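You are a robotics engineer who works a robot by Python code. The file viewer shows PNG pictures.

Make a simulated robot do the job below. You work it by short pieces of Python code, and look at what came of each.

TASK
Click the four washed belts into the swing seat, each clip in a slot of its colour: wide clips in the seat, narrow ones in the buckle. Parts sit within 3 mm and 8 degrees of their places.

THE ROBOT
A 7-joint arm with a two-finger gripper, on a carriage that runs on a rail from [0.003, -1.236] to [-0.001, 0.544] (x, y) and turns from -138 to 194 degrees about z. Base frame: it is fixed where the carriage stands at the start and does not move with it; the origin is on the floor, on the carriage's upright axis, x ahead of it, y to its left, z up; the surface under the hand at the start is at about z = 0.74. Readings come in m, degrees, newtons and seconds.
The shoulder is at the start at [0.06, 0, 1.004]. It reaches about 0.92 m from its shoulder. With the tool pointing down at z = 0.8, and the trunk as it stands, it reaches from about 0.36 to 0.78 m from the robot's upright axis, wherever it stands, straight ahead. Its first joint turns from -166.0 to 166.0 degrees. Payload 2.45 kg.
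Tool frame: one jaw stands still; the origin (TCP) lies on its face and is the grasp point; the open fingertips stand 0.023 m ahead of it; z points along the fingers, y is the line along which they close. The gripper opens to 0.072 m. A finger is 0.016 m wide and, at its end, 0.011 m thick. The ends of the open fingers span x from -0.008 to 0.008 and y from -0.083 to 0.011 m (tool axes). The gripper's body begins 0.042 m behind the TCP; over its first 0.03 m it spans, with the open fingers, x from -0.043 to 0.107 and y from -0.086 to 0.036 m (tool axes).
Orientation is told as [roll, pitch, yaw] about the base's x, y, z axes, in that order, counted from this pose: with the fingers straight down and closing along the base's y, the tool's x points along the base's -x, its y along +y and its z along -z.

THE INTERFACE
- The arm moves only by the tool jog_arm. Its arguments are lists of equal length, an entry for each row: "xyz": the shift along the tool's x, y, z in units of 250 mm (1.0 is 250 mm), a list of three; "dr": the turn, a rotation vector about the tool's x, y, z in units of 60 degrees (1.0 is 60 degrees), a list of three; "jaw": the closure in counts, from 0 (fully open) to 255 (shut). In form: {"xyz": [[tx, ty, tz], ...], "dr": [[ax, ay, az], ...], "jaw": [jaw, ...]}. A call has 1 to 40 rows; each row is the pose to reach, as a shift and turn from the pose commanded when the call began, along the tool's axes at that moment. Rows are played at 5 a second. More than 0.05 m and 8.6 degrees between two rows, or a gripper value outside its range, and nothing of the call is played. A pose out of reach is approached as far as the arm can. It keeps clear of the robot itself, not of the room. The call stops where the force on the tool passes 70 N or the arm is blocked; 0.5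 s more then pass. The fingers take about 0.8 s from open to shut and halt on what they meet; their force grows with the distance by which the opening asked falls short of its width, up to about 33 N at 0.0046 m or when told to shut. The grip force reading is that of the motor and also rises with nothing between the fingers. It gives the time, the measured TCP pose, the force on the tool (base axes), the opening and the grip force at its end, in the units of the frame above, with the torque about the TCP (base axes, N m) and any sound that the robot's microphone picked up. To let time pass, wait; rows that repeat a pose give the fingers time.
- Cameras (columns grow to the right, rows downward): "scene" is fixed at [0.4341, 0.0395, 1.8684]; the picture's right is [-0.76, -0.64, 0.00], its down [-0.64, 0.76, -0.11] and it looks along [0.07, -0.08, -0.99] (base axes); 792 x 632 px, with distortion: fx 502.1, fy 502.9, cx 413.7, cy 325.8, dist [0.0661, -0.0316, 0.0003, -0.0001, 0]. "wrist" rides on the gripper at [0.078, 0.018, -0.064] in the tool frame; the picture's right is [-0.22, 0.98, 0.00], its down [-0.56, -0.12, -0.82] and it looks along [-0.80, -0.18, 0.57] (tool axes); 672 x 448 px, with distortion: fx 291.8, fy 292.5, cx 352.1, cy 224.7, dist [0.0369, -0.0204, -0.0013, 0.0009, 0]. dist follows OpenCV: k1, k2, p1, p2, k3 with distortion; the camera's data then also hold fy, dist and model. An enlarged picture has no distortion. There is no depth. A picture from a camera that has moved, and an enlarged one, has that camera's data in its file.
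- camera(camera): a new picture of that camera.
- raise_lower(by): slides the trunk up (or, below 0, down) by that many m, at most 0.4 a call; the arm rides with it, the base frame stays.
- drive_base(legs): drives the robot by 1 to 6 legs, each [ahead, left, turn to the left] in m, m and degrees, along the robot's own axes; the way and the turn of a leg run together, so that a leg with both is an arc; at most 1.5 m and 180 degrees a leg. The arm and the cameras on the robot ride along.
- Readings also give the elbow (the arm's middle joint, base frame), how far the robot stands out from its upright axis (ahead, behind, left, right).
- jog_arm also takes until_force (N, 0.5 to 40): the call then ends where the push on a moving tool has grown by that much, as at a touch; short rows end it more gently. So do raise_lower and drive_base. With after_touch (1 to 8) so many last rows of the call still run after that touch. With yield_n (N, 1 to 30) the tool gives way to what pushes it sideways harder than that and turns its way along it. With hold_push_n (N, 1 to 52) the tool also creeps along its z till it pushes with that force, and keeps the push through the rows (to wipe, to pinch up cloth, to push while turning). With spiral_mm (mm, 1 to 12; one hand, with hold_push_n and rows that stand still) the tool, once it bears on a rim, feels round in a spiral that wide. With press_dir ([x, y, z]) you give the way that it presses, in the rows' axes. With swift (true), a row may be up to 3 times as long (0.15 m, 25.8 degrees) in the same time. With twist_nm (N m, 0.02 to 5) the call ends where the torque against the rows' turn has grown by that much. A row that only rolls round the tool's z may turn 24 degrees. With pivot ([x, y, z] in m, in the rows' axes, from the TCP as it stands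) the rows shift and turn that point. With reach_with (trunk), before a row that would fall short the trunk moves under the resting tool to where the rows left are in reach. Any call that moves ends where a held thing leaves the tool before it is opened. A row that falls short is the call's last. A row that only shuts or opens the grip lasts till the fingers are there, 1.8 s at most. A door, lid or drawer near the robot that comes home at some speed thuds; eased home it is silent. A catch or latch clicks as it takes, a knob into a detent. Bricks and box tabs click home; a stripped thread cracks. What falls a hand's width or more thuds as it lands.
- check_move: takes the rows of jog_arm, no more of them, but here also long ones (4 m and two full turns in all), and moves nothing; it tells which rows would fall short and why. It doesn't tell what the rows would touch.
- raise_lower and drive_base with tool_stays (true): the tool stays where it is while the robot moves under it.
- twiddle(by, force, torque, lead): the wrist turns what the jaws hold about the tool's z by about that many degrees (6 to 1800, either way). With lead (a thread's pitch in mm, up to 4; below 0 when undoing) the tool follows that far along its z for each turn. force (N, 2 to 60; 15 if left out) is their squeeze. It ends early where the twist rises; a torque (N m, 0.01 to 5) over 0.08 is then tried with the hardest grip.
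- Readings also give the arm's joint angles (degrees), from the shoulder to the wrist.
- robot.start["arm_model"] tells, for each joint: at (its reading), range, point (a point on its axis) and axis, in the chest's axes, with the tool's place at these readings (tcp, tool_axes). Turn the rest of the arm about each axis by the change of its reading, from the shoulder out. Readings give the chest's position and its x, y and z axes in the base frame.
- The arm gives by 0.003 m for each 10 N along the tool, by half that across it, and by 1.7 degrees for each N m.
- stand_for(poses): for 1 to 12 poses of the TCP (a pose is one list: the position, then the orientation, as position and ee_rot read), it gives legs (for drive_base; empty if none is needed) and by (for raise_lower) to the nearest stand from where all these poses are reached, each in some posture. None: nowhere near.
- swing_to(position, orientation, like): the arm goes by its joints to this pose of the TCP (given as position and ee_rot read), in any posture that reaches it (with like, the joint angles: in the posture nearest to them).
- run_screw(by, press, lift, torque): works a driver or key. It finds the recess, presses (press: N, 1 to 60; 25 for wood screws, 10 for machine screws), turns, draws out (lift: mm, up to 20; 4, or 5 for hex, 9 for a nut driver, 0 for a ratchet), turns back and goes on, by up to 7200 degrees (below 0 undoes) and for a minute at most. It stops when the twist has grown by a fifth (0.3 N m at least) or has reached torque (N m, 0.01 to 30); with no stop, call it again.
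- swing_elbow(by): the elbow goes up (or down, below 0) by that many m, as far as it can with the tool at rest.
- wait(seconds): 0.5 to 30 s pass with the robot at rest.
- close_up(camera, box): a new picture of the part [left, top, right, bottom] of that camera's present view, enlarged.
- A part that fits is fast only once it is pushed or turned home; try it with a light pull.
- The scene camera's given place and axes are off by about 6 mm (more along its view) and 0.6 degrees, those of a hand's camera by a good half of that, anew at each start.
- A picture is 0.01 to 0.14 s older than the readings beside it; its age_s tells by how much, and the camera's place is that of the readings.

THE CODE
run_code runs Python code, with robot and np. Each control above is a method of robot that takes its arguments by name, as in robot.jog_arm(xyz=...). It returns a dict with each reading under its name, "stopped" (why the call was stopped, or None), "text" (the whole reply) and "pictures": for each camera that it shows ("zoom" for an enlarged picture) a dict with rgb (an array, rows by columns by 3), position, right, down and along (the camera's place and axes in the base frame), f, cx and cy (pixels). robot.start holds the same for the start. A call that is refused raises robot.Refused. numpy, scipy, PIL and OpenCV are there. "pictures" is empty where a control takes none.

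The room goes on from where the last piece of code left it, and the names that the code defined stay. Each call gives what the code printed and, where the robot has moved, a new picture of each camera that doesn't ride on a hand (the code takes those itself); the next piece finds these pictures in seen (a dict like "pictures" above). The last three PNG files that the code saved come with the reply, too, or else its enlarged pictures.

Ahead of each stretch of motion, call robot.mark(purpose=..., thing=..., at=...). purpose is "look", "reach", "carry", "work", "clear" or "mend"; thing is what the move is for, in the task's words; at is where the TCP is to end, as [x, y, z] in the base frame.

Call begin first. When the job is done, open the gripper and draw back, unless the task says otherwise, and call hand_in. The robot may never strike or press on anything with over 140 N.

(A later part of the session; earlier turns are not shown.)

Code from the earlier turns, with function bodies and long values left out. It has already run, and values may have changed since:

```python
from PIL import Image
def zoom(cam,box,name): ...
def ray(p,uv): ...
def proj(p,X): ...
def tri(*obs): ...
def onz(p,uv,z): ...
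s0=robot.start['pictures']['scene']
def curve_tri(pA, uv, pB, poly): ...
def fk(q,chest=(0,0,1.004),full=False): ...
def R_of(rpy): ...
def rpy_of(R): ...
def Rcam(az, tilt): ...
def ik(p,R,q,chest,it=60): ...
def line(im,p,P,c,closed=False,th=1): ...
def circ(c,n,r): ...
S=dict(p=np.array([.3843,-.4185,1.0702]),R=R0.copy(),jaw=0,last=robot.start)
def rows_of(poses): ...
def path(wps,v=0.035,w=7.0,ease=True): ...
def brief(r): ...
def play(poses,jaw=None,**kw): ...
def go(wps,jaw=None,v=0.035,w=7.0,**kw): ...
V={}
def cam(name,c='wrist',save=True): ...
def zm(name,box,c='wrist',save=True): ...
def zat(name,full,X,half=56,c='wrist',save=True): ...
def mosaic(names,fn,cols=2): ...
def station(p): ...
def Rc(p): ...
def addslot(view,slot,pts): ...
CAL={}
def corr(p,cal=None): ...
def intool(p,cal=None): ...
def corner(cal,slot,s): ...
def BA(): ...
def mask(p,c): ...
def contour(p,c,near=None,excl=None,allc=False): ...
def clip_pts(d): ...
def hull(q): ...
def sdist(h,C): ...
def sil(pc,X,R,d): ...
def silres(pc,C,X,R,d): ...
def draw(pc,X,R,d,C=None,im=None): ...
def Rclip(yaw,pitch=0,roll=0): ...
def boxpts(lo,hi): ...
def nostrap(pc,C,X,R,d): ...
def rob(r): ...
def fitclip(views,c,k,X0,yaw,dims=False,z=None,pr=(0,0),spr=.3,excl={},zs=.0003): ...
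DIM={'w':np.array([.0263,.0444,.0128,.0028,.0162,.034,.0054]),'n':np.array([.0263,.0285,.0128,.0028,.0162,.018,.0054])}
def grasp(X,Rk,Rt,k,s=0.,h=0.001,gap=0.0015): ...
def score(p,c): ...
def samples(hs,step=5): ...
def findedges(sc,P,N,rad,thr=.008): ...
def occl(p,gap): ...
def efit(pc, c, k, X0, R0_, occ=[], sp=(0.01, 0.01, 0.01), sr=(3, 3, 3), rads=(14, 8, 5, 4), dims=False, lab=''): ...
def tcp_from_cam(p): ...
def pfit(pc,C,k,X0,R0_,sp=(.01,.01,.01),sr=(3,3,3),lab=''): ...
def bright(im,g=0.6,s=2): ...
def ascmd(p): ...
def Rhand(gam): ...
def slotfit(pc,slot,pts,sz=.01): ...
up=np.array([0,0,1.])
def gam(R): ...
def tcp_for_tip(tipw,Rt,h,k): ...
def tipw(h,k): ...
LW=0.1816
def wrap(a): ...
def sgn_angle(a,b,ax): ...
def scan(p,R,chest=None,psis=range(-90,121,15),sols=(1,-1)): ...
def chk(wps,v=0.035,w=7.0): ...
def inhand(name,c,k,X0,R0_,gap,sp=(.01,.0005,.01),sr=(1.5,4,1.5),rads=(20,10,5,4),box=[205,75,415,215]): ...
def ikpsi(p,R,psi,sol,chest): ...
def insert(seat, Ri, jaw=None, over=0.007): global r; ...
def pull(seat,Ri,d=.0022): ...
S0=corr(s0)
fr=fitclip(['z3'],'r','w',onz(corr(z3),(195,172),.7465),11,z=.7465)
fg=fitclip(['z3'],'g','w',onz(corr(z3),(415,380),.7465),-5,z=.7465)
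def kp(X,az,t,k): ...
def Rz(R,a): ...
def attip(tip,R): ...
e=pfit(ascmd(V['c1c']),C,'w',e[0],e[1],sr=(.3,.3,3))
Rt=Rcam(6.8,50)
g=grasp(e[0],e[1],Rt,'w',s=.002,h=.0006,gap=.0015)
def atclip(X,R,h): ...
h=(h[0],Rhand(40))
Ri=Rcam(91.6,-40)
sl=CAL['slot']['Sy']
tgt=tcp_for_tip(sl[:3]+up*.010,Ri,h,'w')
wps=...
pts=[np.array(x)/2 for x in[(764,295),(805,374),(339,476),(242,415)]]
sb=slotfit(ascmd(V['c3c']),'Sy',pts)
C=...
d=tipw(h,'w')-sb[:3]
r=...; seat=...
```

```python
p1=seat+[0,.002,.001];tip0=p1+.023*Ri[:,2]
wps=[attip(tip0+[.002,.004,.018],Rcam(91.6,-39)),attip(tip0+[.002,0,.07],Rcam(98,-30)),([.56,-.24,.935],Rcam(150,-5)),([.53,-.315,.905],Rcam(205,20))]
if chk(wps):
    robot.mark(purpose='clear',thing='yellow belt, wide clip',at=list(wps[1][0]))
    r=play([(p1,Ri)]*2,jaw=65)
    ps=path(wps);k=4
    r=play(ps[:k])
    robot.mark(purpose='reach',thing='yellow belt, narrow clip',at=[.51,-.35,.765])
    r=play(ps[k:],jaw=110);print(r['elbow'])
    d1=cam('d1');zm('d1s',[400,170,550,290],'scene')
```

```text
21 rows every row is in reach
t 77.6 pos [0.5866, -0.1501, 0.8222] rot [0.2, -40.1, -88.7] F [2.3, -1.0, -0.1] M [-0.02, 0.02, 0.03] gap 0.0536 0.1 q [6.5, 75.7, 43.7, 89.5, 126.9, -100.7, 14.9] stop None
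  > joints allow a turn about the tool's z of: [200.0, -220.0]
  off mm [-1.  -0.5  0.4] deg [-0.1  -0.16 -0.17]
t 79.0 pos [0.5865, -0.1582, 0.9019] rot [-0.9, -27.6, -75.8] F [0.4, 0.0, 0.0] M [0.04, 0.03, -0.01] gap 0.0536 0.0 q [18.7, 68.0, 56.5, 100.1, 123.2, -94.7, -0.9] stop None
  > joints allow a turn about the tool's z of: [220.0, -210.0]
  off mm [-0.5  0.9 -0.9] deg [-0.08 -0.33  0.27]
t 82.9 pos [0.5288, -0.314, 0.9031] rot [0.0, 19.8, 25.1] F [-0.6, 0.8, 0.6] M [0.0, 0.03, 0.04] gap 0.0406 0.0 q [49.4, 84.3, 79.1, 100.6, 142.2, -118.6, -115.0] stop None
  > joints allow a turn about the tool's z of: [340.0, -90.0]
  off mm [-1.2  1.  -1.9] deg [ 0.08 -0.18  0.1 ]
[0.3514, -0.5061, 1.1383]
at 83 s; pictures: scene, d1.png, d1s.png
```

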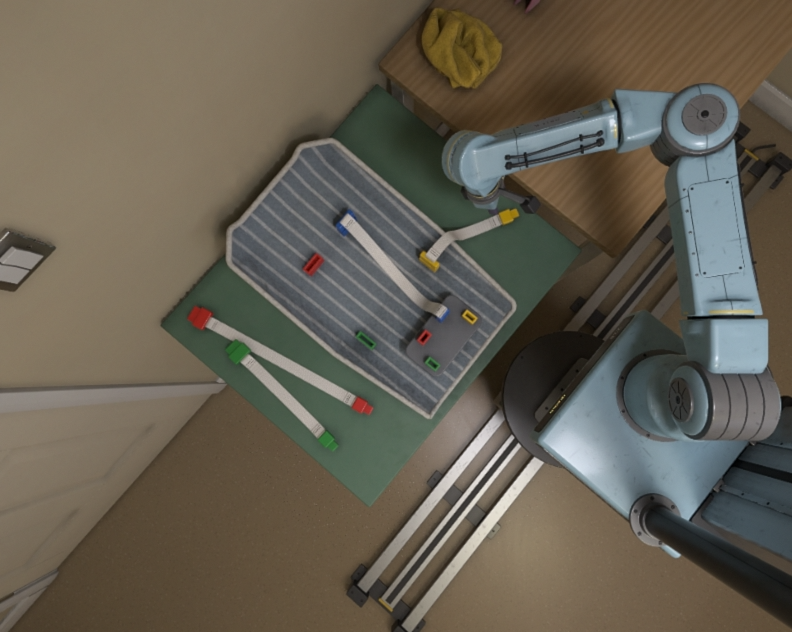

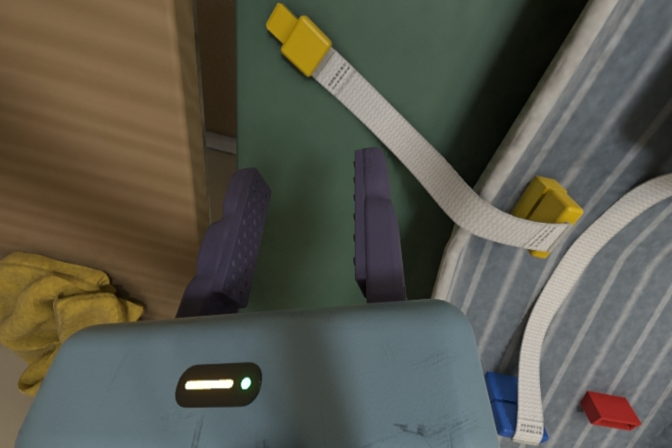

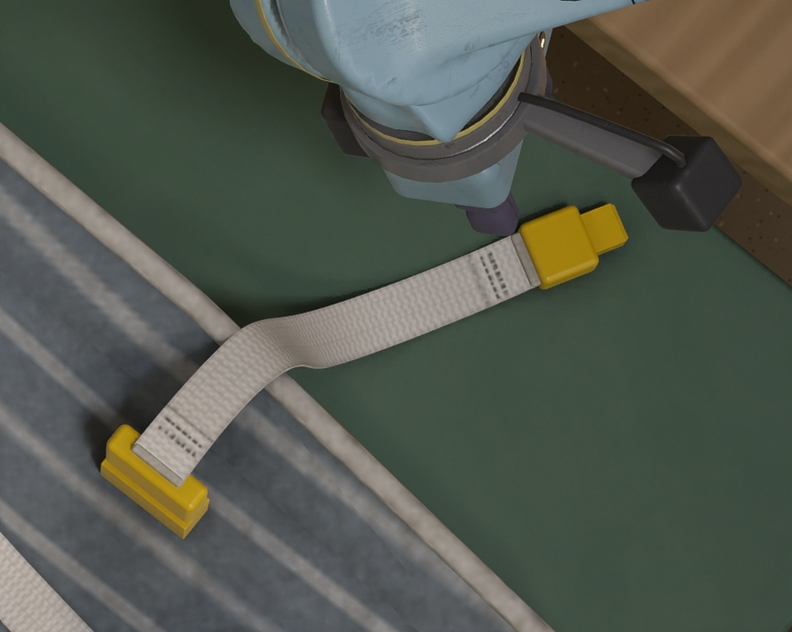

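```python
X0=onz(corr(V['d1s']),(559,246),.7465)
zat('d1c',corr(d1),X0+[-.003,-.005,0],70,save=False);zat('d1z',S0,X0,66,'scene',save=False)
f=fitclip(['d1z','d1c'],'y','n',X0,240,z=.7465,zs=.001)
def yaw_of(R): return np.degrees(np.arctan2(R[1,0],R[0,0]))%360
sl=CAL['slot']['By']
for a in(40,):
    Rt=Rcam(yaw_of(f[1]),a);g=grasp(f[0],f[1],Rt,'n',s=.0015,h=.0004,gap=.002)
    hh=(np.array([-.0014,-.0142,.0228]),Rhand(90-a));Ri=Rcam(271.7,a-90);tgt=tcp_for_tip(sl[:3]+up*.012,Ri,hh,'n')
    w0_=[(g-.03*Rt[:,2],Rt),(g,Rt)]
    chk(w0_,v=.02,w=5)
    scan(g,Rt,sols=(-1,));scan(tgt,Ri)
    for mid in(Rcam(255,-10),Rcam(225,-15),Rcam(205,-25)):
        chk(w0_+[atclip([.51,-.36,.80],Rcam(240,30),hh),atclip([.49,-.26,.885],mid,hh),atclip([.44,-.15,.90],Rcam(262,-46),hh),(tgt,Ri),(tgt-up*.035,Ri)])
Image.fromarray(bright(f[3][1],.7,1)).save('m.png')
```

```text
y n X [ 0.5049 -0.3689  0.7473] ypr [242.5   0.   -0. ] d  off [[0.8, -0.8, 0.3], [-0.1, 0.1, 0.3]]
12 rows every row is in reach
 sol -1 [-90, -75, -60, -45, -15, 15, 30, 45, 60, 75, 90] (-15, [-9, 70, -15, 100, 155, -42, 164], [0.45, -0.18, 1.21])
 sol 1 [-60, -45, -30, -15, 0, 15, 45, 60, 75, 90, 105] (0, [9, 49, 0, 133, 66, 58, 161], [0.39, -0.28, 1.34])
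 sol -1 [-60, -45, -30, -15, 0, 15, 30, 45, 60, 75, 90, 105] (0, [9, 49, 0, 133, -83, -58, 12], [0.39, -0.28, 1.34])
25 rows would fall short: row 22, 23, 24, 25 (row 22: joint 2, 7 at its end (1 is at the shoulder); short by 0.009 m and 4.0 degrees; another posture of the arm reaches the last pose; with reach_with the robot looks for a place from which the rows are in reach)
27 rows would fall short: row 24, 25, 26, 27 (row 24: joint 2, 7 at its end (1 is at the shoulder); short by 0.008 m and 4.0 degrees; another posture of the arm reaches the last pose; with reach_with the robot looks for a place from which the rows are in reach)
31 rows every row is in reach
at 83 s; pictures: scene, m.png
```

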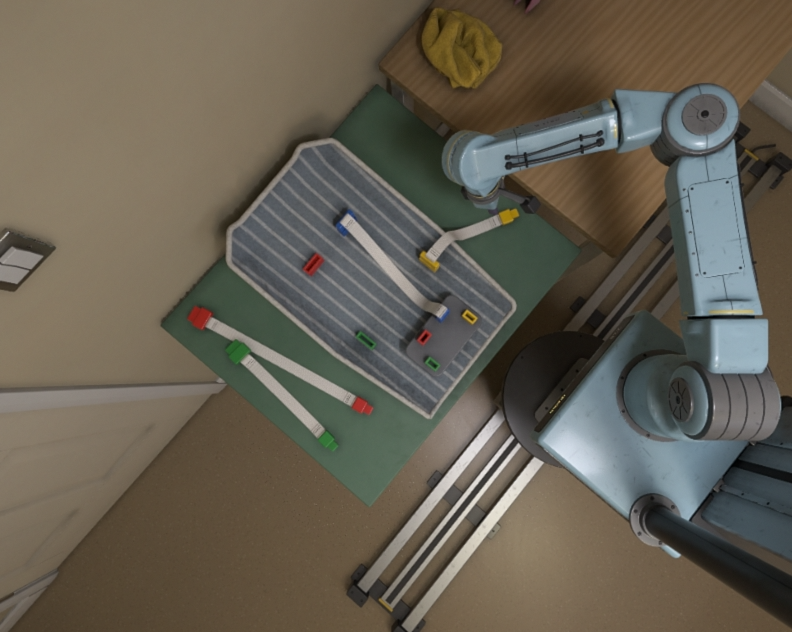

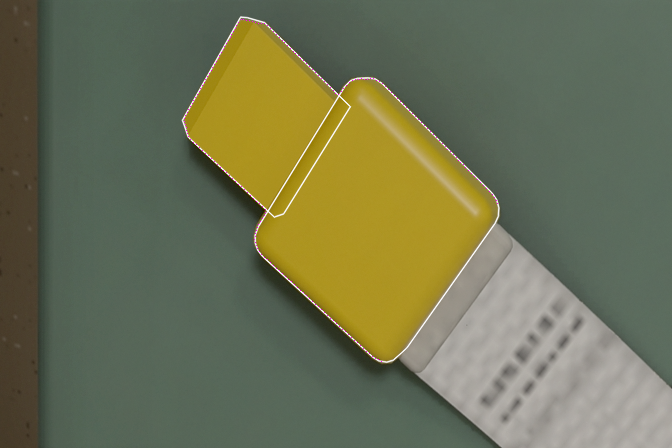

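```python
Rt=Rcam(yaw_of(f[1]),38);g=grasp(f[0],f[1],Rt,'n',s=.0015,h=.0004,gap=.002)
pre=g-.018*Rt[:,2]+up*.014+.002*Rt[:,1]
if chk([(pre,Rt),(g,Rt)],v=.025,w=6):
    r=go([(pre,Rt)],v=.025,w=6);print(r['elbow'])
    d2=cam('d2');zat('d2c',ascmd(d2),f[0]+.006*f[1][:,0],105,save=False)
    e=efit(ascmd(V['d2c']),'y','n',f[0],f[1],occl(V['d2c'],.041),sr=(.5,.5,3),rads=(20,10,5,4))
    Image.fromarray(bright(e[2],.7,2)).save('m.png')
```

```text
10 rows every row is in reach
t 85.1 pos [0.4998, -0.3366, 0.7926] rot [0.2, 38.0, 62.5] F [0.6, 0.4, -0.2] M [0.0, -0.01, 0.01] gap 0.0406 0.0 q [44.4, 93.4, 66.7, 103.1, 130.4, -134.9, -130.9] stop None
  > joints allow a turn about the tool's z of: [360.0, -60.0]
  off mm [ 0.2  2.8 -1.4] deg [ 0.07  0.14 -0.12]
[0.3761, -0.484, 1.0622]
 X [ 0.5033 -0.369   0.7515] drot [-0.   0.1 -0.2] sd [0.11 0.19 0.57 0.5  0.48 0.29] med 0.51 136
at 85 s; pictures: scene, d2.png, m.png
```

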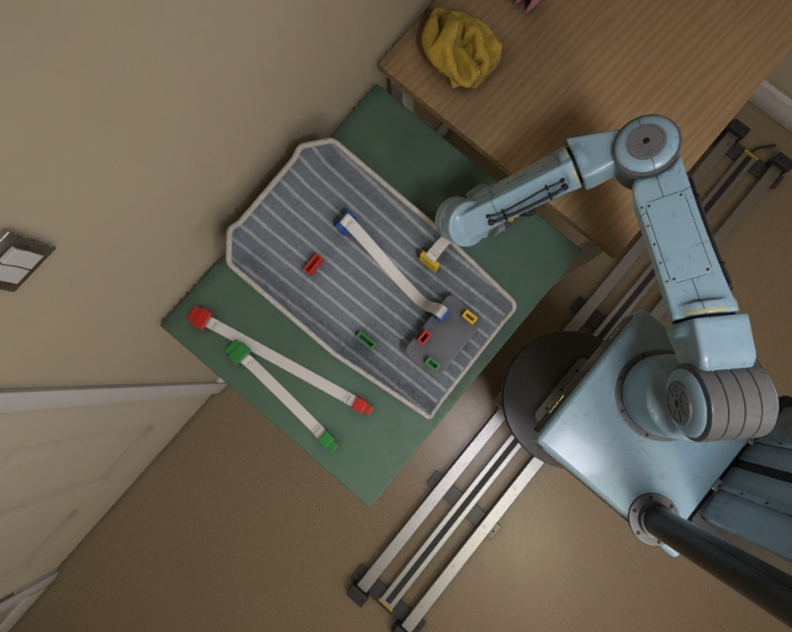

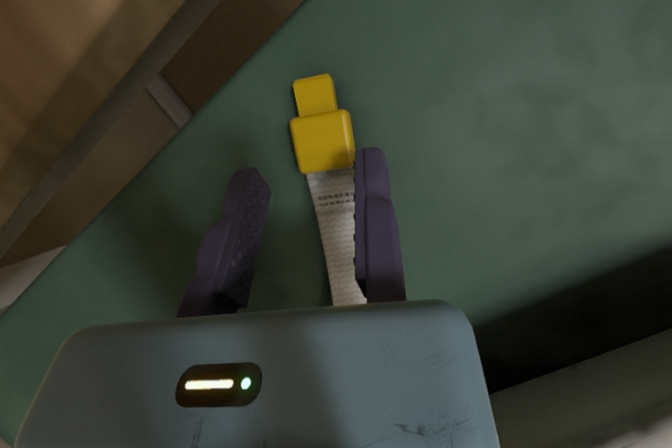

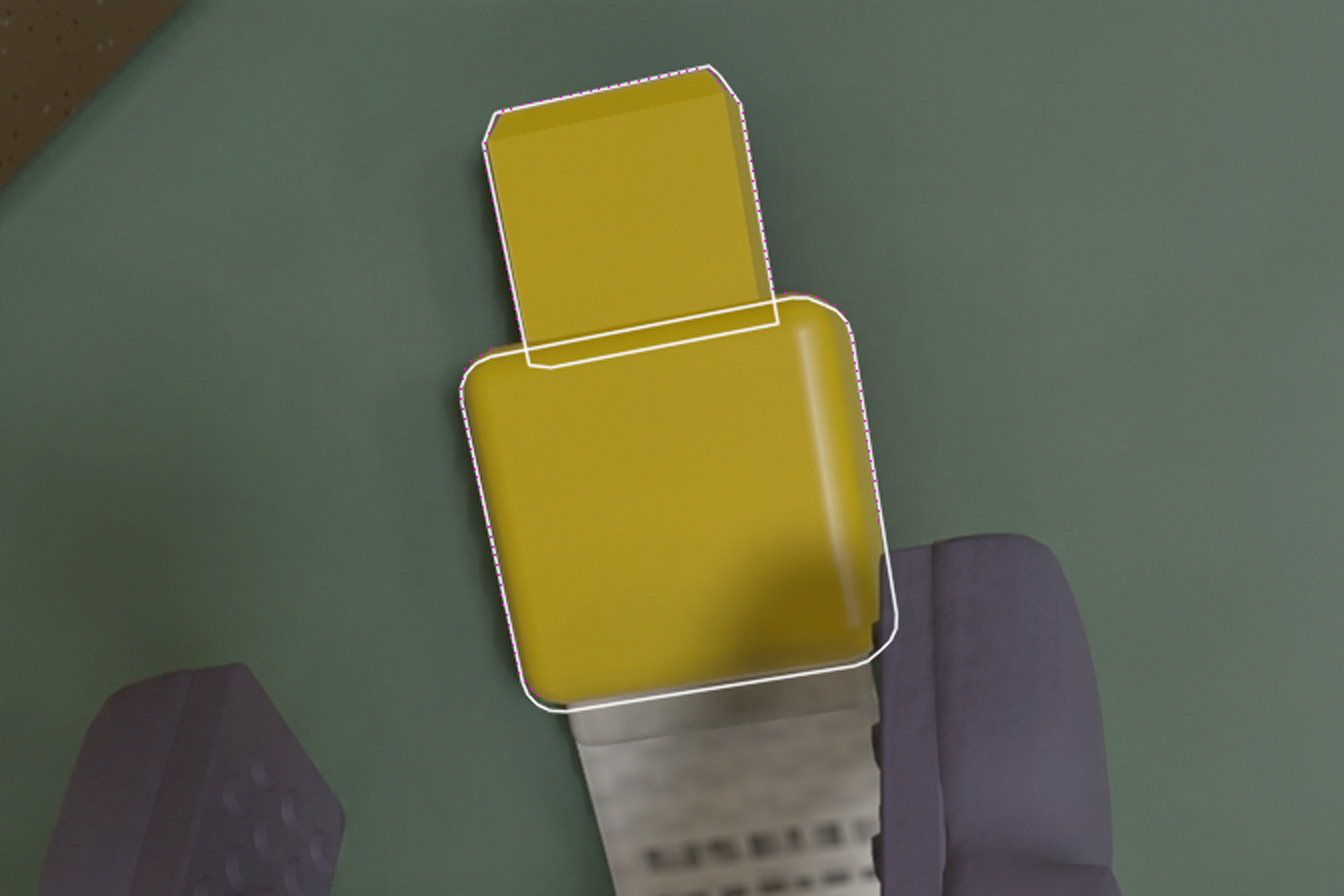

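```python
e=efit(ascmd(V['d2c']),'y','n',np.r_[e[0][:2],.749],e[1],occl(V['d2c'],.041),sp=(.01,.01,.0001),sr=(.3,.3,3),rads=(10,5,4))
g=grasp(np.r_[e[0][:2],.7478],e[1],Rt,'n',s=.0015,h=.0002,gap=.0018)
r=go([(g,Rt)],v=.01,until_force=4)
if not r['stopped']:
    r=play([(S['p'],S['R'])],jaw=190)
zm('d3c',[205,75,415,215],save=False);Image.fromarray(bright(V['d3c']['rgb'],.7,2)).save('m.png')
```

```text
X [ 0.5037 -0.3698  0.749 ] drot [-0.1  0.  -0.5] sd [0.08 0.09 0.1  0.3  0.29 0.32] med 1.12 137 
t 86.8 pos [0.4962, -0.3502, 0.7656] rot [0.0, 37.9, 62.5] F [-0.7, 0.3, 0.4] M [-0.02, -0.01, -0.03] gap 0.0406 0.2 q [46.2, 97.6, 66.4, 101.5, 126.0, -135.8, -132.1] stop None
  > joints allow a turn about the tool's z of: [360.0, -50.0]
  off mm [ 0.9  0.9 -0.5] deg [ 0.09 -0.05  0.  ]
t 87.5 pos [0.4962, -0.3502, 0.7656] rot [0.0, 37.9, 62.5] F [-0.2, -0.4, 0.9] M [-0.02, 0.01, 0.02] gap 0.0278 30.3 q [46.2, 97.6, 66.4, 101.5, 126.0, -135.8, -132.1] stop None
  > mean force: [-0.08, 0.13, 0.05]
  > joints allow a turn about the tool's z of: [360.0, -50.0]
  off mm [ 0.9  0.9 -0.5] deg [ 0.09 -0.05  0.  ]
at 88 s; pictures: scene, m.png
```

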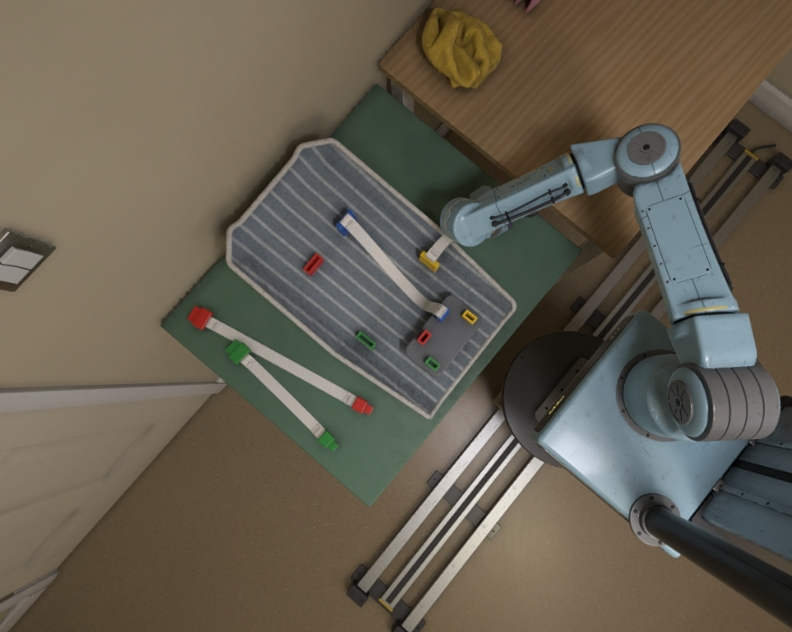

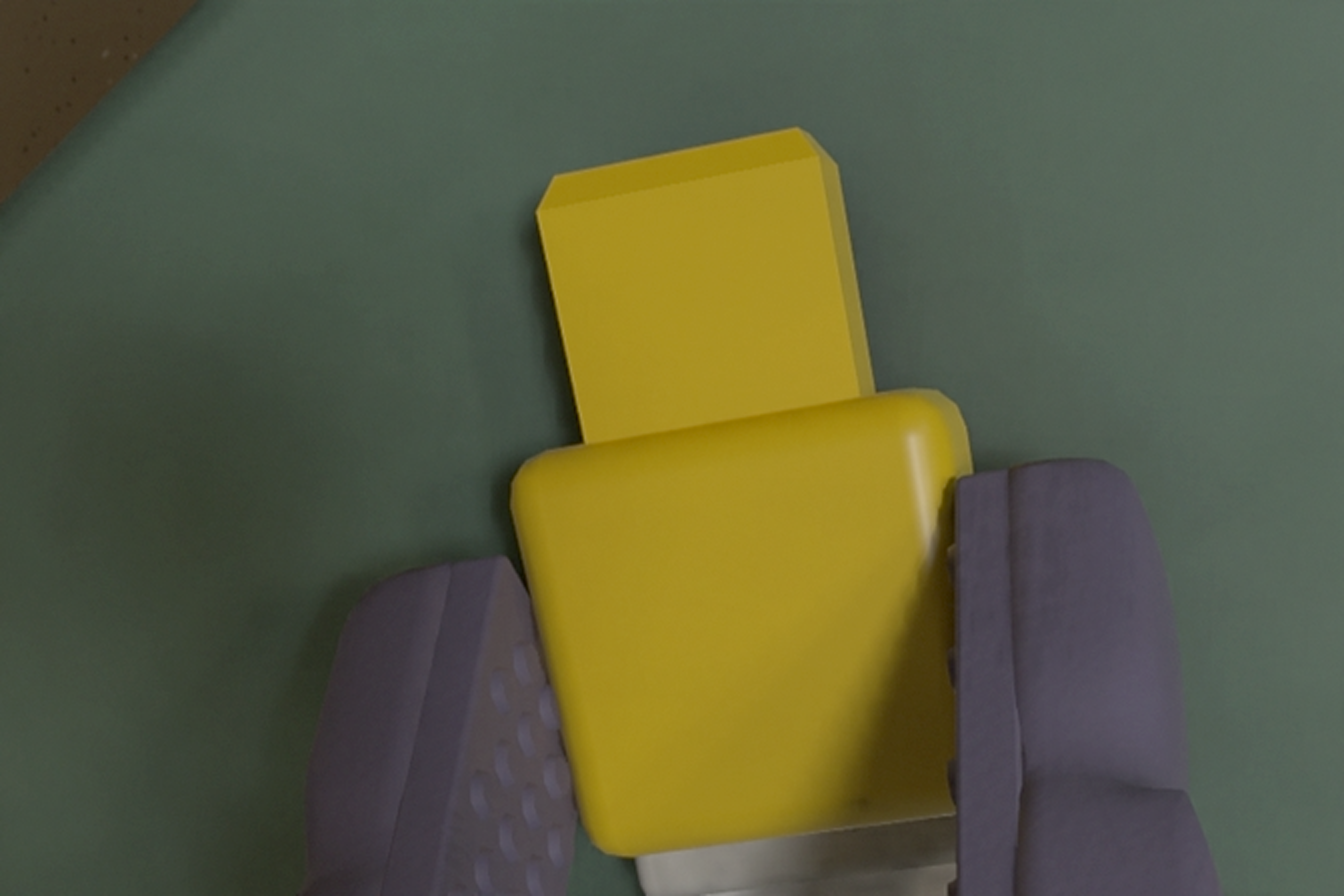

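```python
C=np.array([(511,505),(545,660),(580,820),(625,856),(535,455),(915,388),(955,405),(971,460),(539,225),(582,435),(841,185),(875,385),(570,172),(680,149),(790,128)])/2
h=pfit(intool(V['d3c']),C,'n',np.array([-.0014,-.0142,.0228]),Rhand(52),sp=(.01,.001,.01),sr=(.7,.7,.7));print(gam(h[1]))
h=(h[0],Rhand(52))
Ri=Rcam(271.7,-52);tgt=tcp_for_tip(sl[:3]+up*.012,Ri,h,'n');print(tgt)
def yw(m1,m2): return [atclip([.507,-.365,.785],Rcam(240,32),h),atclip([.505,-.335,.865],Rcam((240+m1[0])/2,5),h),atclip([.485,-.25,.893],Rcam(*m1),h),atclip([.44,-.15,.90],Rcam(*m2),h),(tgt,Ri)]
for m1,m2 in[((255,-20),(268,-46)),((235,-25),(258,-48)),((225,-28),(252,-50)),((215,-30),(248,-50)),((205,-30),(245,-50))]:
    print(m1,m2);chk(yw(m1,m2)+[(tgt-up*.035,Ri)])
for psi in(45,60,70,80,90,105):
    print(psi,[(o[0].round().astype(int).tolist(),o[1].round(2).tolist()) if o is not None else None for o in[ikpsi(tgt-up*.028,Ri,psi,s,S['last']['chest position']) for s in(1,-1)]])
```

```text
X [-0.0018 -0.0131  0.0226] drot [-0.   0.2 -0.4] sd [0.21 0.12 0.3  0.68 0.64 0.27] res [-0.1  0.1  0.4  0.4  1.5  1.4  0.7  0.6  0.2  0.8  0.2  0.4 -0.8 -0.5
 -1.2]
51.764003792004274
[ 0.4099 -0.1424  0.8981]
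(255, -20) (268, -46)
17 rows would fall short: row 14, 15, 16, 17 (row 14: joint 2, 7 at its end (1 is at the shoulder); short by 0.024 m and 7.0 degrees; another posture of the arm reaches the last pose; with reach_with the robot looks for a place from which the rows are in reach)
(235, -25) (258, -48)
19 rows would fall short: row 16, 17, 18, 19 (row 16: joint 2, 7 at its end (1 is at the shoulder); short by 0.013 m and 6.0 degrees; another posture of the arm reaches the last pose; with reach_with the robot looks for a place from which the rows are in reach)
(225, -28) (252, -50)
21 rows every row is in reach
(215, -30) (248, -50)
23 rows every row is in reach
(205, -30) (245, -50)
25 rows every row is in reach
45 [([48, 69, 46, 131, 26, 13, -144], [0.34, -0.49, 1.22]), ([48, 69, 46, 131, -147, -13, 43], [0.34, -0.49, 1.22])]
60 [([55, 79, 57, 131, -47, 16, -74], [0.31, -0.54, 1.16]), ([55, 79, 57, 131, 141, -16, 114], [0.31, -0.54, 1.16])]
70 [([60, 86, 63, 131, -70, 25, -57], [0.3, -0.56, 1.12]), ([60, 86, 63, 131, 123, -25, 136], [0.3, -0.56, 1.12])]
80 [([63, 93, 69, 131, -82, 36, -52], [0.28, -0.57, 1.07]), ([63, 93, 69, 131, 116, -36, 146], [0.28, -0.57, 1.07])]
90 [([65, 101, 75, 131, -91, 47, -51], [0.26, -0.57, 1.02]), ([65, 101, 75, 131, 113, -47, 154], [0.26, -0.57, 1.02])]
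105 [([68, 113, 83, 131, -102, 64, -53], [0.24, -0.56, 0.94]), ([68, 113, 83, 131, 113, -64, 162], [0.24, -0.56, 0.94])]
at 88 s; pictures: scene
```

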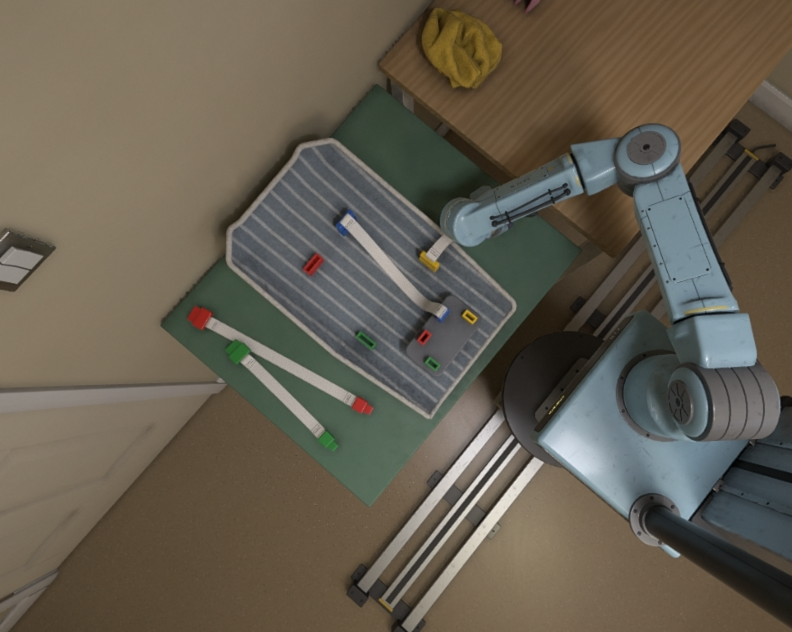

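```python
robot.mark(purpose='carry',thing='yellow belt, narrow clip',at=list(tgt-up*.028))
wps=yw((218,-30),(250,-50))
if chk(wps):
    r=go(wps);print(r['elbow'],r['chest position'])
    d4=cam('d4');zm('d4c',[200,10,470,190],save=False);Image.fromarray(bright(V['d4c']['rgb'],.7,2)).save('m.png');zm('d4s',[390,230,540,350],'scene')
```

```text
21 rows every row is in reach
t 93.6 pos [0.408, -0.1419, 0.8986] rot [0.0, -52.0, 91.8] F [0.4, 0.3, 0.0] M [-0.05, 0.0, 0.01] gap 0.0277 29.8 q [47.0, 63.9, 46.1, 132.8, 33.2, 16.5, -149.0] stop None
  > joints allow a turn about the tool's z of: [360.0, -120.0]
  off mm [-1.9  0.5  0.5] deg [-0.   0.   0.1]
[0.3356, -0.4804, 1.2602] [0.0005, -0.2252, 1.1039]
at 95 s; pictures: scene, d4.png, m.png, d4s.png
```

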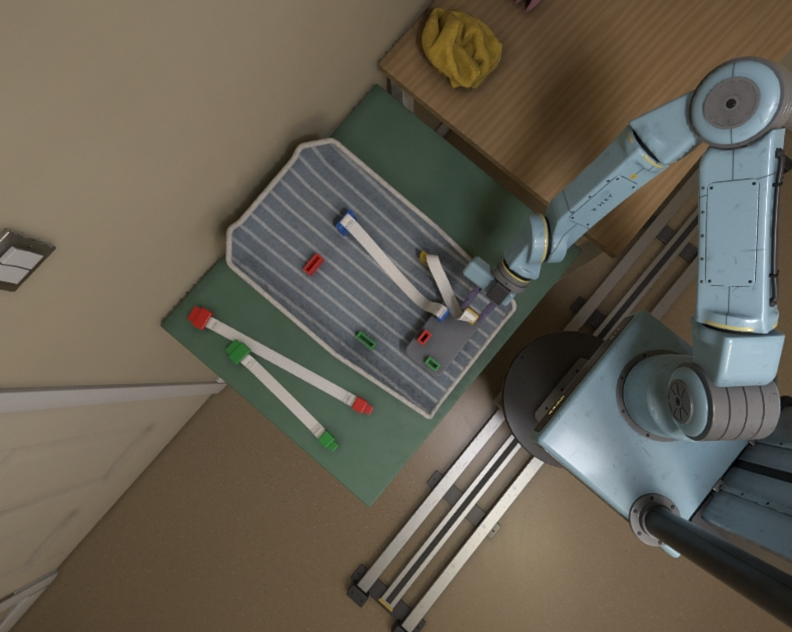

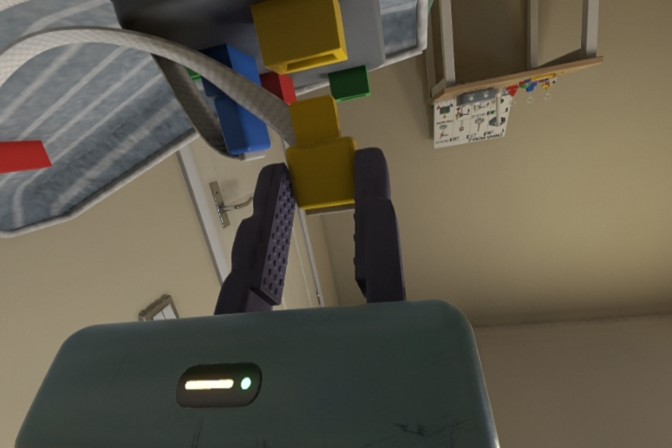

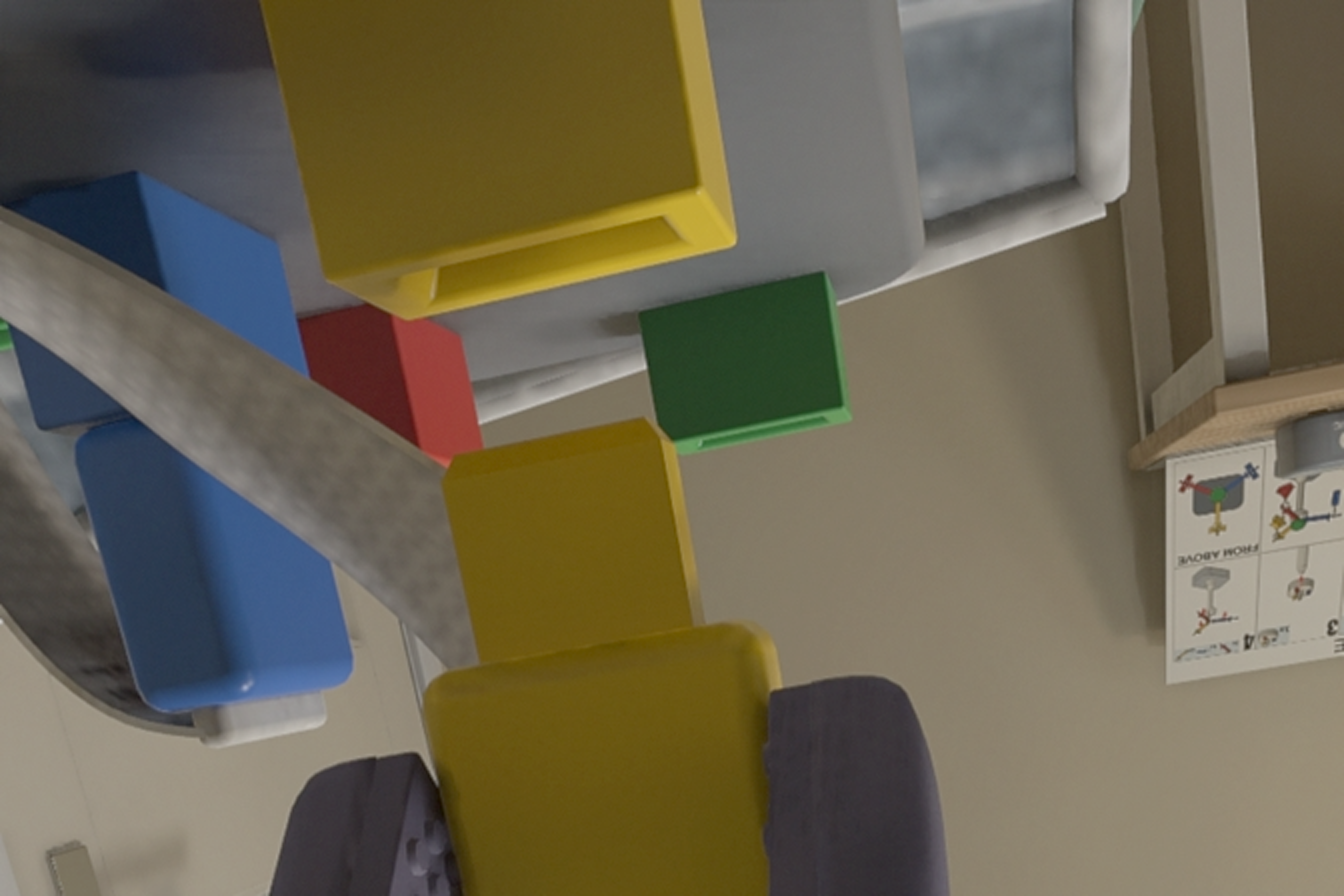

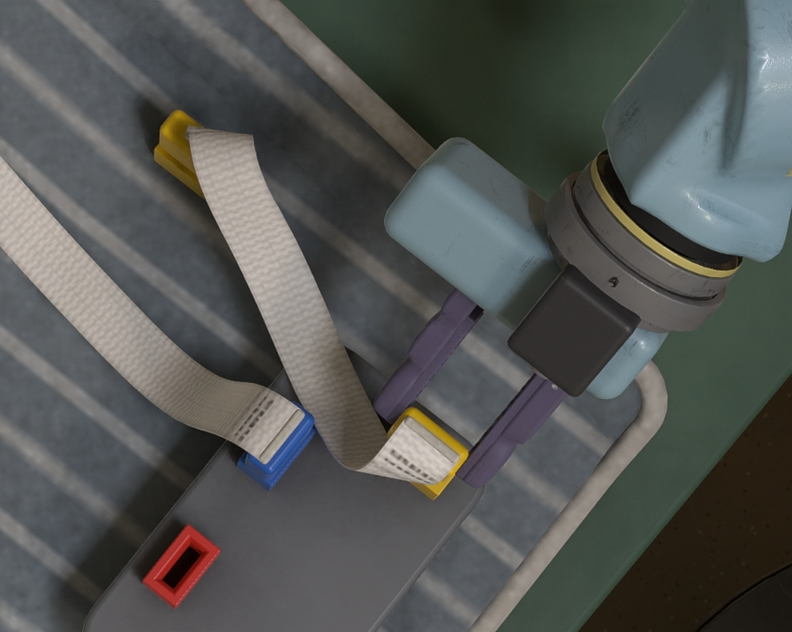

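```python
pts=[np.array(x)/2 for x in[(408,321),(326,280),(699,186),(738,244)]]
sb=slotfit(ascmd(V['d4c']),'By',pts);addslot('d4c','By',pts)
C=np.array([(446,495),(479,655),(682,465),(704,615),(470,452),(550,436),(635,419),(450,671),(735,622),(770,638),(423,715),(781,680)])/2
print('clip outline px',(silres(intool(V['d4c']),C,h[0],h[1],DIM['n'])-.5).round(1))
d=tipw(h,'n')-sb[:3];print('tip - slot',d*1e3)
if np.linalg.norm(d[:2])<.004:
    seat=tcp_for_tip(sb[:3]-up*.0162,Ri,h,'n')
    robot.mark(purpose='work',thing='yellow belt, narrow clip',at=list(seat))
    ok=insert(seat,Ri);print(ok)
    if ok and not r['stopped']: r=pull(seat,Ri)
    zm('d5c',[200,50,440,210],save=False);Image.fromarray(bright(V['d5c']['rgb'],.7,1)).save('m.png')
```

```text
By [ 0.4207 -0.1232  0.8439  0.0371] res [-0.4 -1.1 -0.2 -0.   0.8  1.8 -0.4 -1. ]
clip outline px [-1.9 -0.9  2.3  0.2 -0.4 -0.8 -1.3  1.1  0.1 -0.1 -0.7  0.6]
tip - slot [ 1.8013  0.1823 12.3446]
t 97.1 pos [0.407, -0.1434, 0.8766] rot [-0.2, -52.0, 91.8] F [1.4, -2.2, 0.0] M [-0.01, -0.02, -0.07] gap 0.0277 29.8 q [47.1, 67.5, 45.1, 132.1, 32.4, 13.9, -149.6] stop None
  > joints allow a turn about the tool's z of: [360.0, -120.0]
  off mm [-1.1 -0.8  1. ] deg [ 0.   -0.12 -0.06]
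t 99.1 pos [0.4055, -0.1432, 0.8699] rot [-0.8, -52.8, 92.2] F [3.4, -2.0, 25.2] M [0.28, -0.19, -0.1] gap 0.0279 30.4 q [48.1, 69.7, 45.5, 131.5, 28.9, 13.2, -147.4] stop None
  > joints allow a turn about the tool's z of: [360.0, -120.0]
  > heard: snap
  off mm [-2.6 -0.6  7.3] deg [ 0.82 -0.46 -0.13]
  resync
True
t 99.8 pos [0.4056, -0.143, 0.8701] rot [-0.3, -52.3, 91.8] F [1.1, -1.3, -5.4] M [0.16, -0.09, -0.05] gap 0.0279 30.5 q [47.9, 69.3, 45.5, 131.7, 29.0, 13.1, -146.9] stop None
  > joints allow a turn about the tool's z of: [360.0, -120.0]
  off mm [-2.5 -0.4 -1.7] deg [ 0.31 -0.17 -0.14]
at 100 s; pictures: scene, m.png
```

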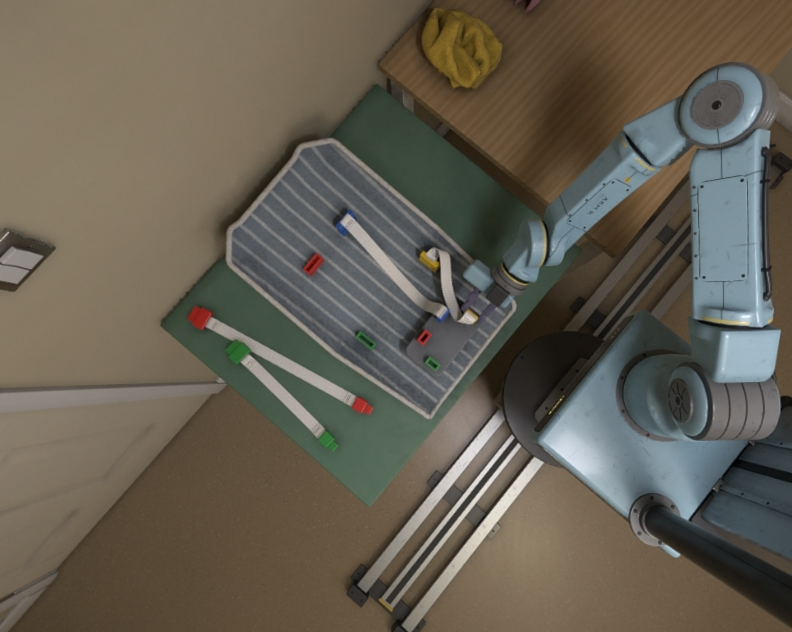

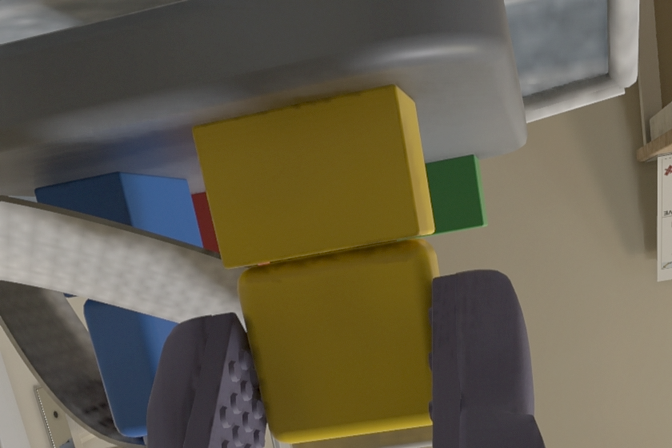

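```python
p1=seat+[0,0,.0];tip0=p1+.023*Ri[:,2]
wps=[attip(tip0+[-.002,-.004,.02],Ri),attip(tip0+[.005,0,.095],Rcam(262,-50))]
if chk(wps,v=.03):
    robot.mark(purpose='clear',thing='yellow belt, narrow clip',at=list(wps[1][0]))
    r=play([(p1,Ri)]*2,jaw=122)
    r=go(wps,v=.03)
    robot.mark(purpose='reach',thing='red belt, wide clip',at=[.863,.226,.762])
    y0=S['last']['chest position'][1];pb=np.array(r['position']);ca=cam('e0',save=False)
    r=robot.drive_base(legs=[[0,.31,0]]);brief(r);S['last']=r;print(r['chest position'],r['robot x, y, heading'],r['elbow'])
    cb=robot.camera(camera='wrist')['pictures']['wrist']
    print(np.array(r['position'])-pb,cb['position']-ca['position'],r['chest position'][1]-y0)
    S['p']=S['p']+((np.array(r['position'])-pb)+(cb['position']-ca['position']))/2*[1,1,0]
    e1_=cam('e1')
```

```text
5 rows every row is in reach
t 100.7 pos [0.4071, -0.142, 0.8692] rot [-0.1, -52.2, 92.2] F [-2.2, 0.6, 0.7] M [0.02, 0.02, 0.01] gap 0.038 0.1 q [47.4, 69.2, 45.1, 131.4, 28.6, 13.7, -147.0] stop None
  > joints allow a turn about the tool's z of: [360.0, -120.0]
  off mm [-1.   0.6 -0.4] deg [ 0.2  -0.05  0.42]
t 102.2 pos [0.4092, -0.1429, 0.9645] rot [0.1, -50.1, 82.1] F [0.5, 0.2, -0.3] M [-0.01, 0.0, -0.01] gap 0.038 0.1 q [54.2, 57.0, 57.6, 139.1, 38.1, 8.6, -136.1] stop None
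  > joints allow a turn about the tool's z of: [360.0, -140.0]
  off mm [-0.9 -1.  -0.7] deg [0.11 0.05 0.18]
t 104.4 pos [0.409, 0.1702, 0.9635] rot [0.1, -50.0, 81.9] F [-0.6, 0.4, 0.7] M [-0.05, 0.04, 0.0] gap 0.038 0.0 q [54.2, 57.1, 57.5, 139.1, 38.0, 8.7, -136.2] stop None
[-0.0011, 0.0874, 1.1051] [-0.0019, 0.0871, -0.1] [0.2928, -0.1778, 1.313]
[-0.0002  0.3131 -0.001 ] [ 0.0016  0.3109 -0.0006] 0.3123
at 104 s; pictures: scene, e1.png
```

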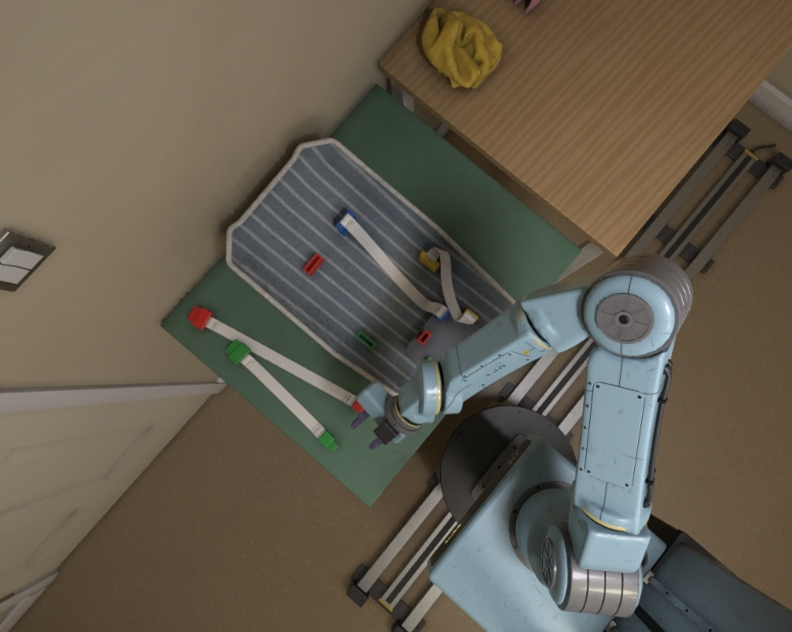

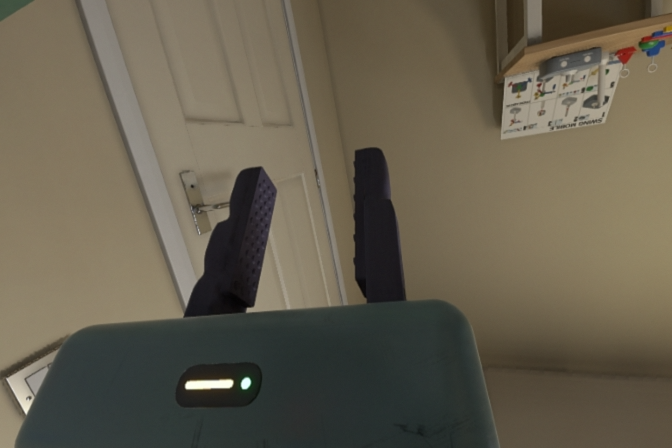

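```python
BA();S0=corr(s0)
c0=(CAL['slot']['Sy'][:3]+CAL['slot']['Sg'][:3])/2;ny=np.array([-np.sin(.028),np.cos(.028),0])
RIMR=np.array([[.372,-.222,.806],[.4953,-.2302,.818],[.597,-.2372,.8264],[.6642,-.2333,.8513],[.7171,-.2301,.8663],[.7589,-.2272,.879],[.85,-.215,.915]])
RIML=RIMR-2*((RIMR-c0)@ny)[:,None]*ny;print(RIML)
def dense(P,n=30): return np.vstack([np.linspace(a,b,n) for a,b in zip(P[:-1],P[1:])])
ENV=np.vstack([dense(RIML),dense(RIML+[0,-.006,.007]),dense(RIML+[0,0,-.015])])
def boxd(P,lo,hi):
    d=np.maximum(np.array(lo)-P,P-np.array(hi));return np.linalg.norm(np.maximum(d,0),axis=1)+np.minimum(d.max(1),0)
def clear(p,R,E=None,ENV=ENV):
    P=(ENV-p)@R;o=dict(body=boxd(P,(-.018,-.086,-.076),(.018,.029,-.042)).min(),motor=boxd(P,(-.044,-.04,-.08),(0,.018,-.042)).min(),cam=boxd(P,(.068,.002,-.09),(.108,.037,-.052)).min())
    z=np.clip(P[:,2],-.14,-.085);o['flange']=np.linalg.norm(P-np.c_[0*z,0*z,z],axis=1).min()-.038;o['wrist']=np.linalg.norm(P-[0,0,-LW],axis=1).min()-.056
    if E is not None:
        W=p-LW*R[:,2];t=np.clip((ENV-W)@(E-W)/((E-W)@(E-W)),0,1);o['fore']=np.linalg.norm(ENV-W-t[:,None]*(E-W),axis=1).min()-.052
    return {k:int(round(v*1e3)) for k,v in o.items()}
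fr=fitclip(['z3'],'r','w',fr[0],11,z=.7465);fg=fitclip(['z3'],'g','w',fg[0],-5,z=.7465)
Rt=Rcam(11.5,50);g=grasp(fr[0],fr[1],Rt,'w',s=-.001,h=.001,gap=.002);pre=g-.03*Rt[:,2]+up*.012+.001*Rt[:,1]
for psi in(0,45,70,90):
    o=ikpsi(g,Rt,psi,-1,S['last']['chest position']);print(psi,None if o is None else (o[0].round(),clear(g,Rt,o[1])))
p=zm('e2s',[170,230,480,480],'scene',save=False);im=p['rgb'].copy();line(im,corr(p),RIML,(255,0,255));Image.fromarray(im).save('m.png')
sr_=CAL['slot']['Sr']
tail=[(g,Rt),([.70,.19,.935],Rcam(0,38)),(sr_[:3]+[-.033,-.0225,.04],Rcam(1.6,0)),(sr_[:3]+[.009,-.0225,.057],Rcam(1.6,-7)),(sr_[:3]+[.009,-.0225,.03],Rcam(1.6,-7))]
wl=[([.47,.18,.97],Rcam(215,-42)),([.60,.195,.965],Rz(Rcam(191.5,-45),85)),([.77,.212,.88],Rcam(20,49)),(pre,Rt)]
ws=[([.60,.195,.965],Rz(Rcam(215,-48),-90)),([.77,.212,.88],Rcam(11.5,50)),(pre,Rt)]
chk(wl);chk(wl+tail);chk(ws);chk(ws+tail)
```

```text
rms 0.7272417794605035 scene [-0.0003  0.0046  0.0079  0.0057  0.0058  0.0011] mount [-0.0014 -0.001  -0.0047 -0.0015 -0.0027 -0.002 ] dim [0.0441 0.0282 0.0161]
Sb [ 0.7452 -0.108   0.8499  0.028 ] [0.0007 0.0006 0.0007 0.0036]
Sr [0.7422 0.0021 0.8499 0.0274] [0.0008 0.0007 0.0007 0.0038]
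Sy [ 0.5668 -0.1677  0.7938  0.0268] [0.0004 0.0004 0.0006 0.0041]
Sg [0.5608 0.0521 0.7938 0.0256] [0.0007 0.0008 0.0006 0.0056]
Bb [ 0.4688 -0.0898  0.8444  0.0286] [0.0006 0.0006 0.0005 0.0058]
Br [ 0.4673 -0.0303  0.8444  0.0284] [0.0007 0.0007 0.0005 0.0057]
By [ 0.4224 -0.1229  0.8443  0.0345] [0.0005 0.0006 0.0005 0.0058]
Bg [0.4192 0.0004 0.8443 0.0299] [0.0007 0.0008 0.0005 0.0058]
max st [0.0015 0.0009 0.0002 0.0017 0.0012 0.0015]
  big ('z1', 'By', (-1, 1), (534, 288)) [ 3. -2.]
[[0.3631 0.0954 0.806 ]
 [0.4858 0.1105 0.818 ]
 [0.5869 0.1232 0.8264]
 [0.6542 0.1231 0.8513]
 [0.7072 0.1228 0.8663]
 [0.7491 0.1223 0.879 ]
 [0.8408 0.1152 0.915 ]]
r w X [0.8769 0.2511 0.7465] ypr [11.4 -0.  -0. ] d  off [[-0.0, -0.0, 0.2]]
g w X [0.7623 0.2562 0.7465] ypr [-3.8  0.  -0. ] d  off [[-0.0, -0.0, -0.5]]
0 None
45 (array([  3.,  96.,  42.,  39.,  75., -17.,  70.]), {'body': 93, 'motor': 100, 'cam': 72, 'flange': 43, 'wrist': 18, 'fore': 17})
70 (array([  7., 102.,  66.,  39.,  66., -27.,  61.]), {'body': 93, 'motor': 100, 'cam': 72, 'flange': 43, 'wrist': 18, 'fore': 13})
90 (array([  9., 108.,  84.,  39.,  58., -34.,  53.]), {'body': 93, 'motor': 100, 'cam': 72, 'flange': 43, 'wrist': 18, 'fore': 10})
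40 rows every row is in reach
57 rows would fall short: row 38, 39, 40 (row 38: joint 7 at its end (1 is at the shoulder); short by 0.022 m and 5.0 degrees; another posture of the arm reaches the last pose; with reach_with the robot looks for a place from which the rows are in reach)
26 rows every row is in reach
43 rows would fall short: row 38, 39, 40 (row 38: joint 7 at its end (1 is at the shoulder); short by 0.014 m and 6.0 degrees; another posture of the arm reaches the last pose; with reach_with the robot looks for a place from which the rows are in reach)
at 104 s; pictures: scene, m.png
```

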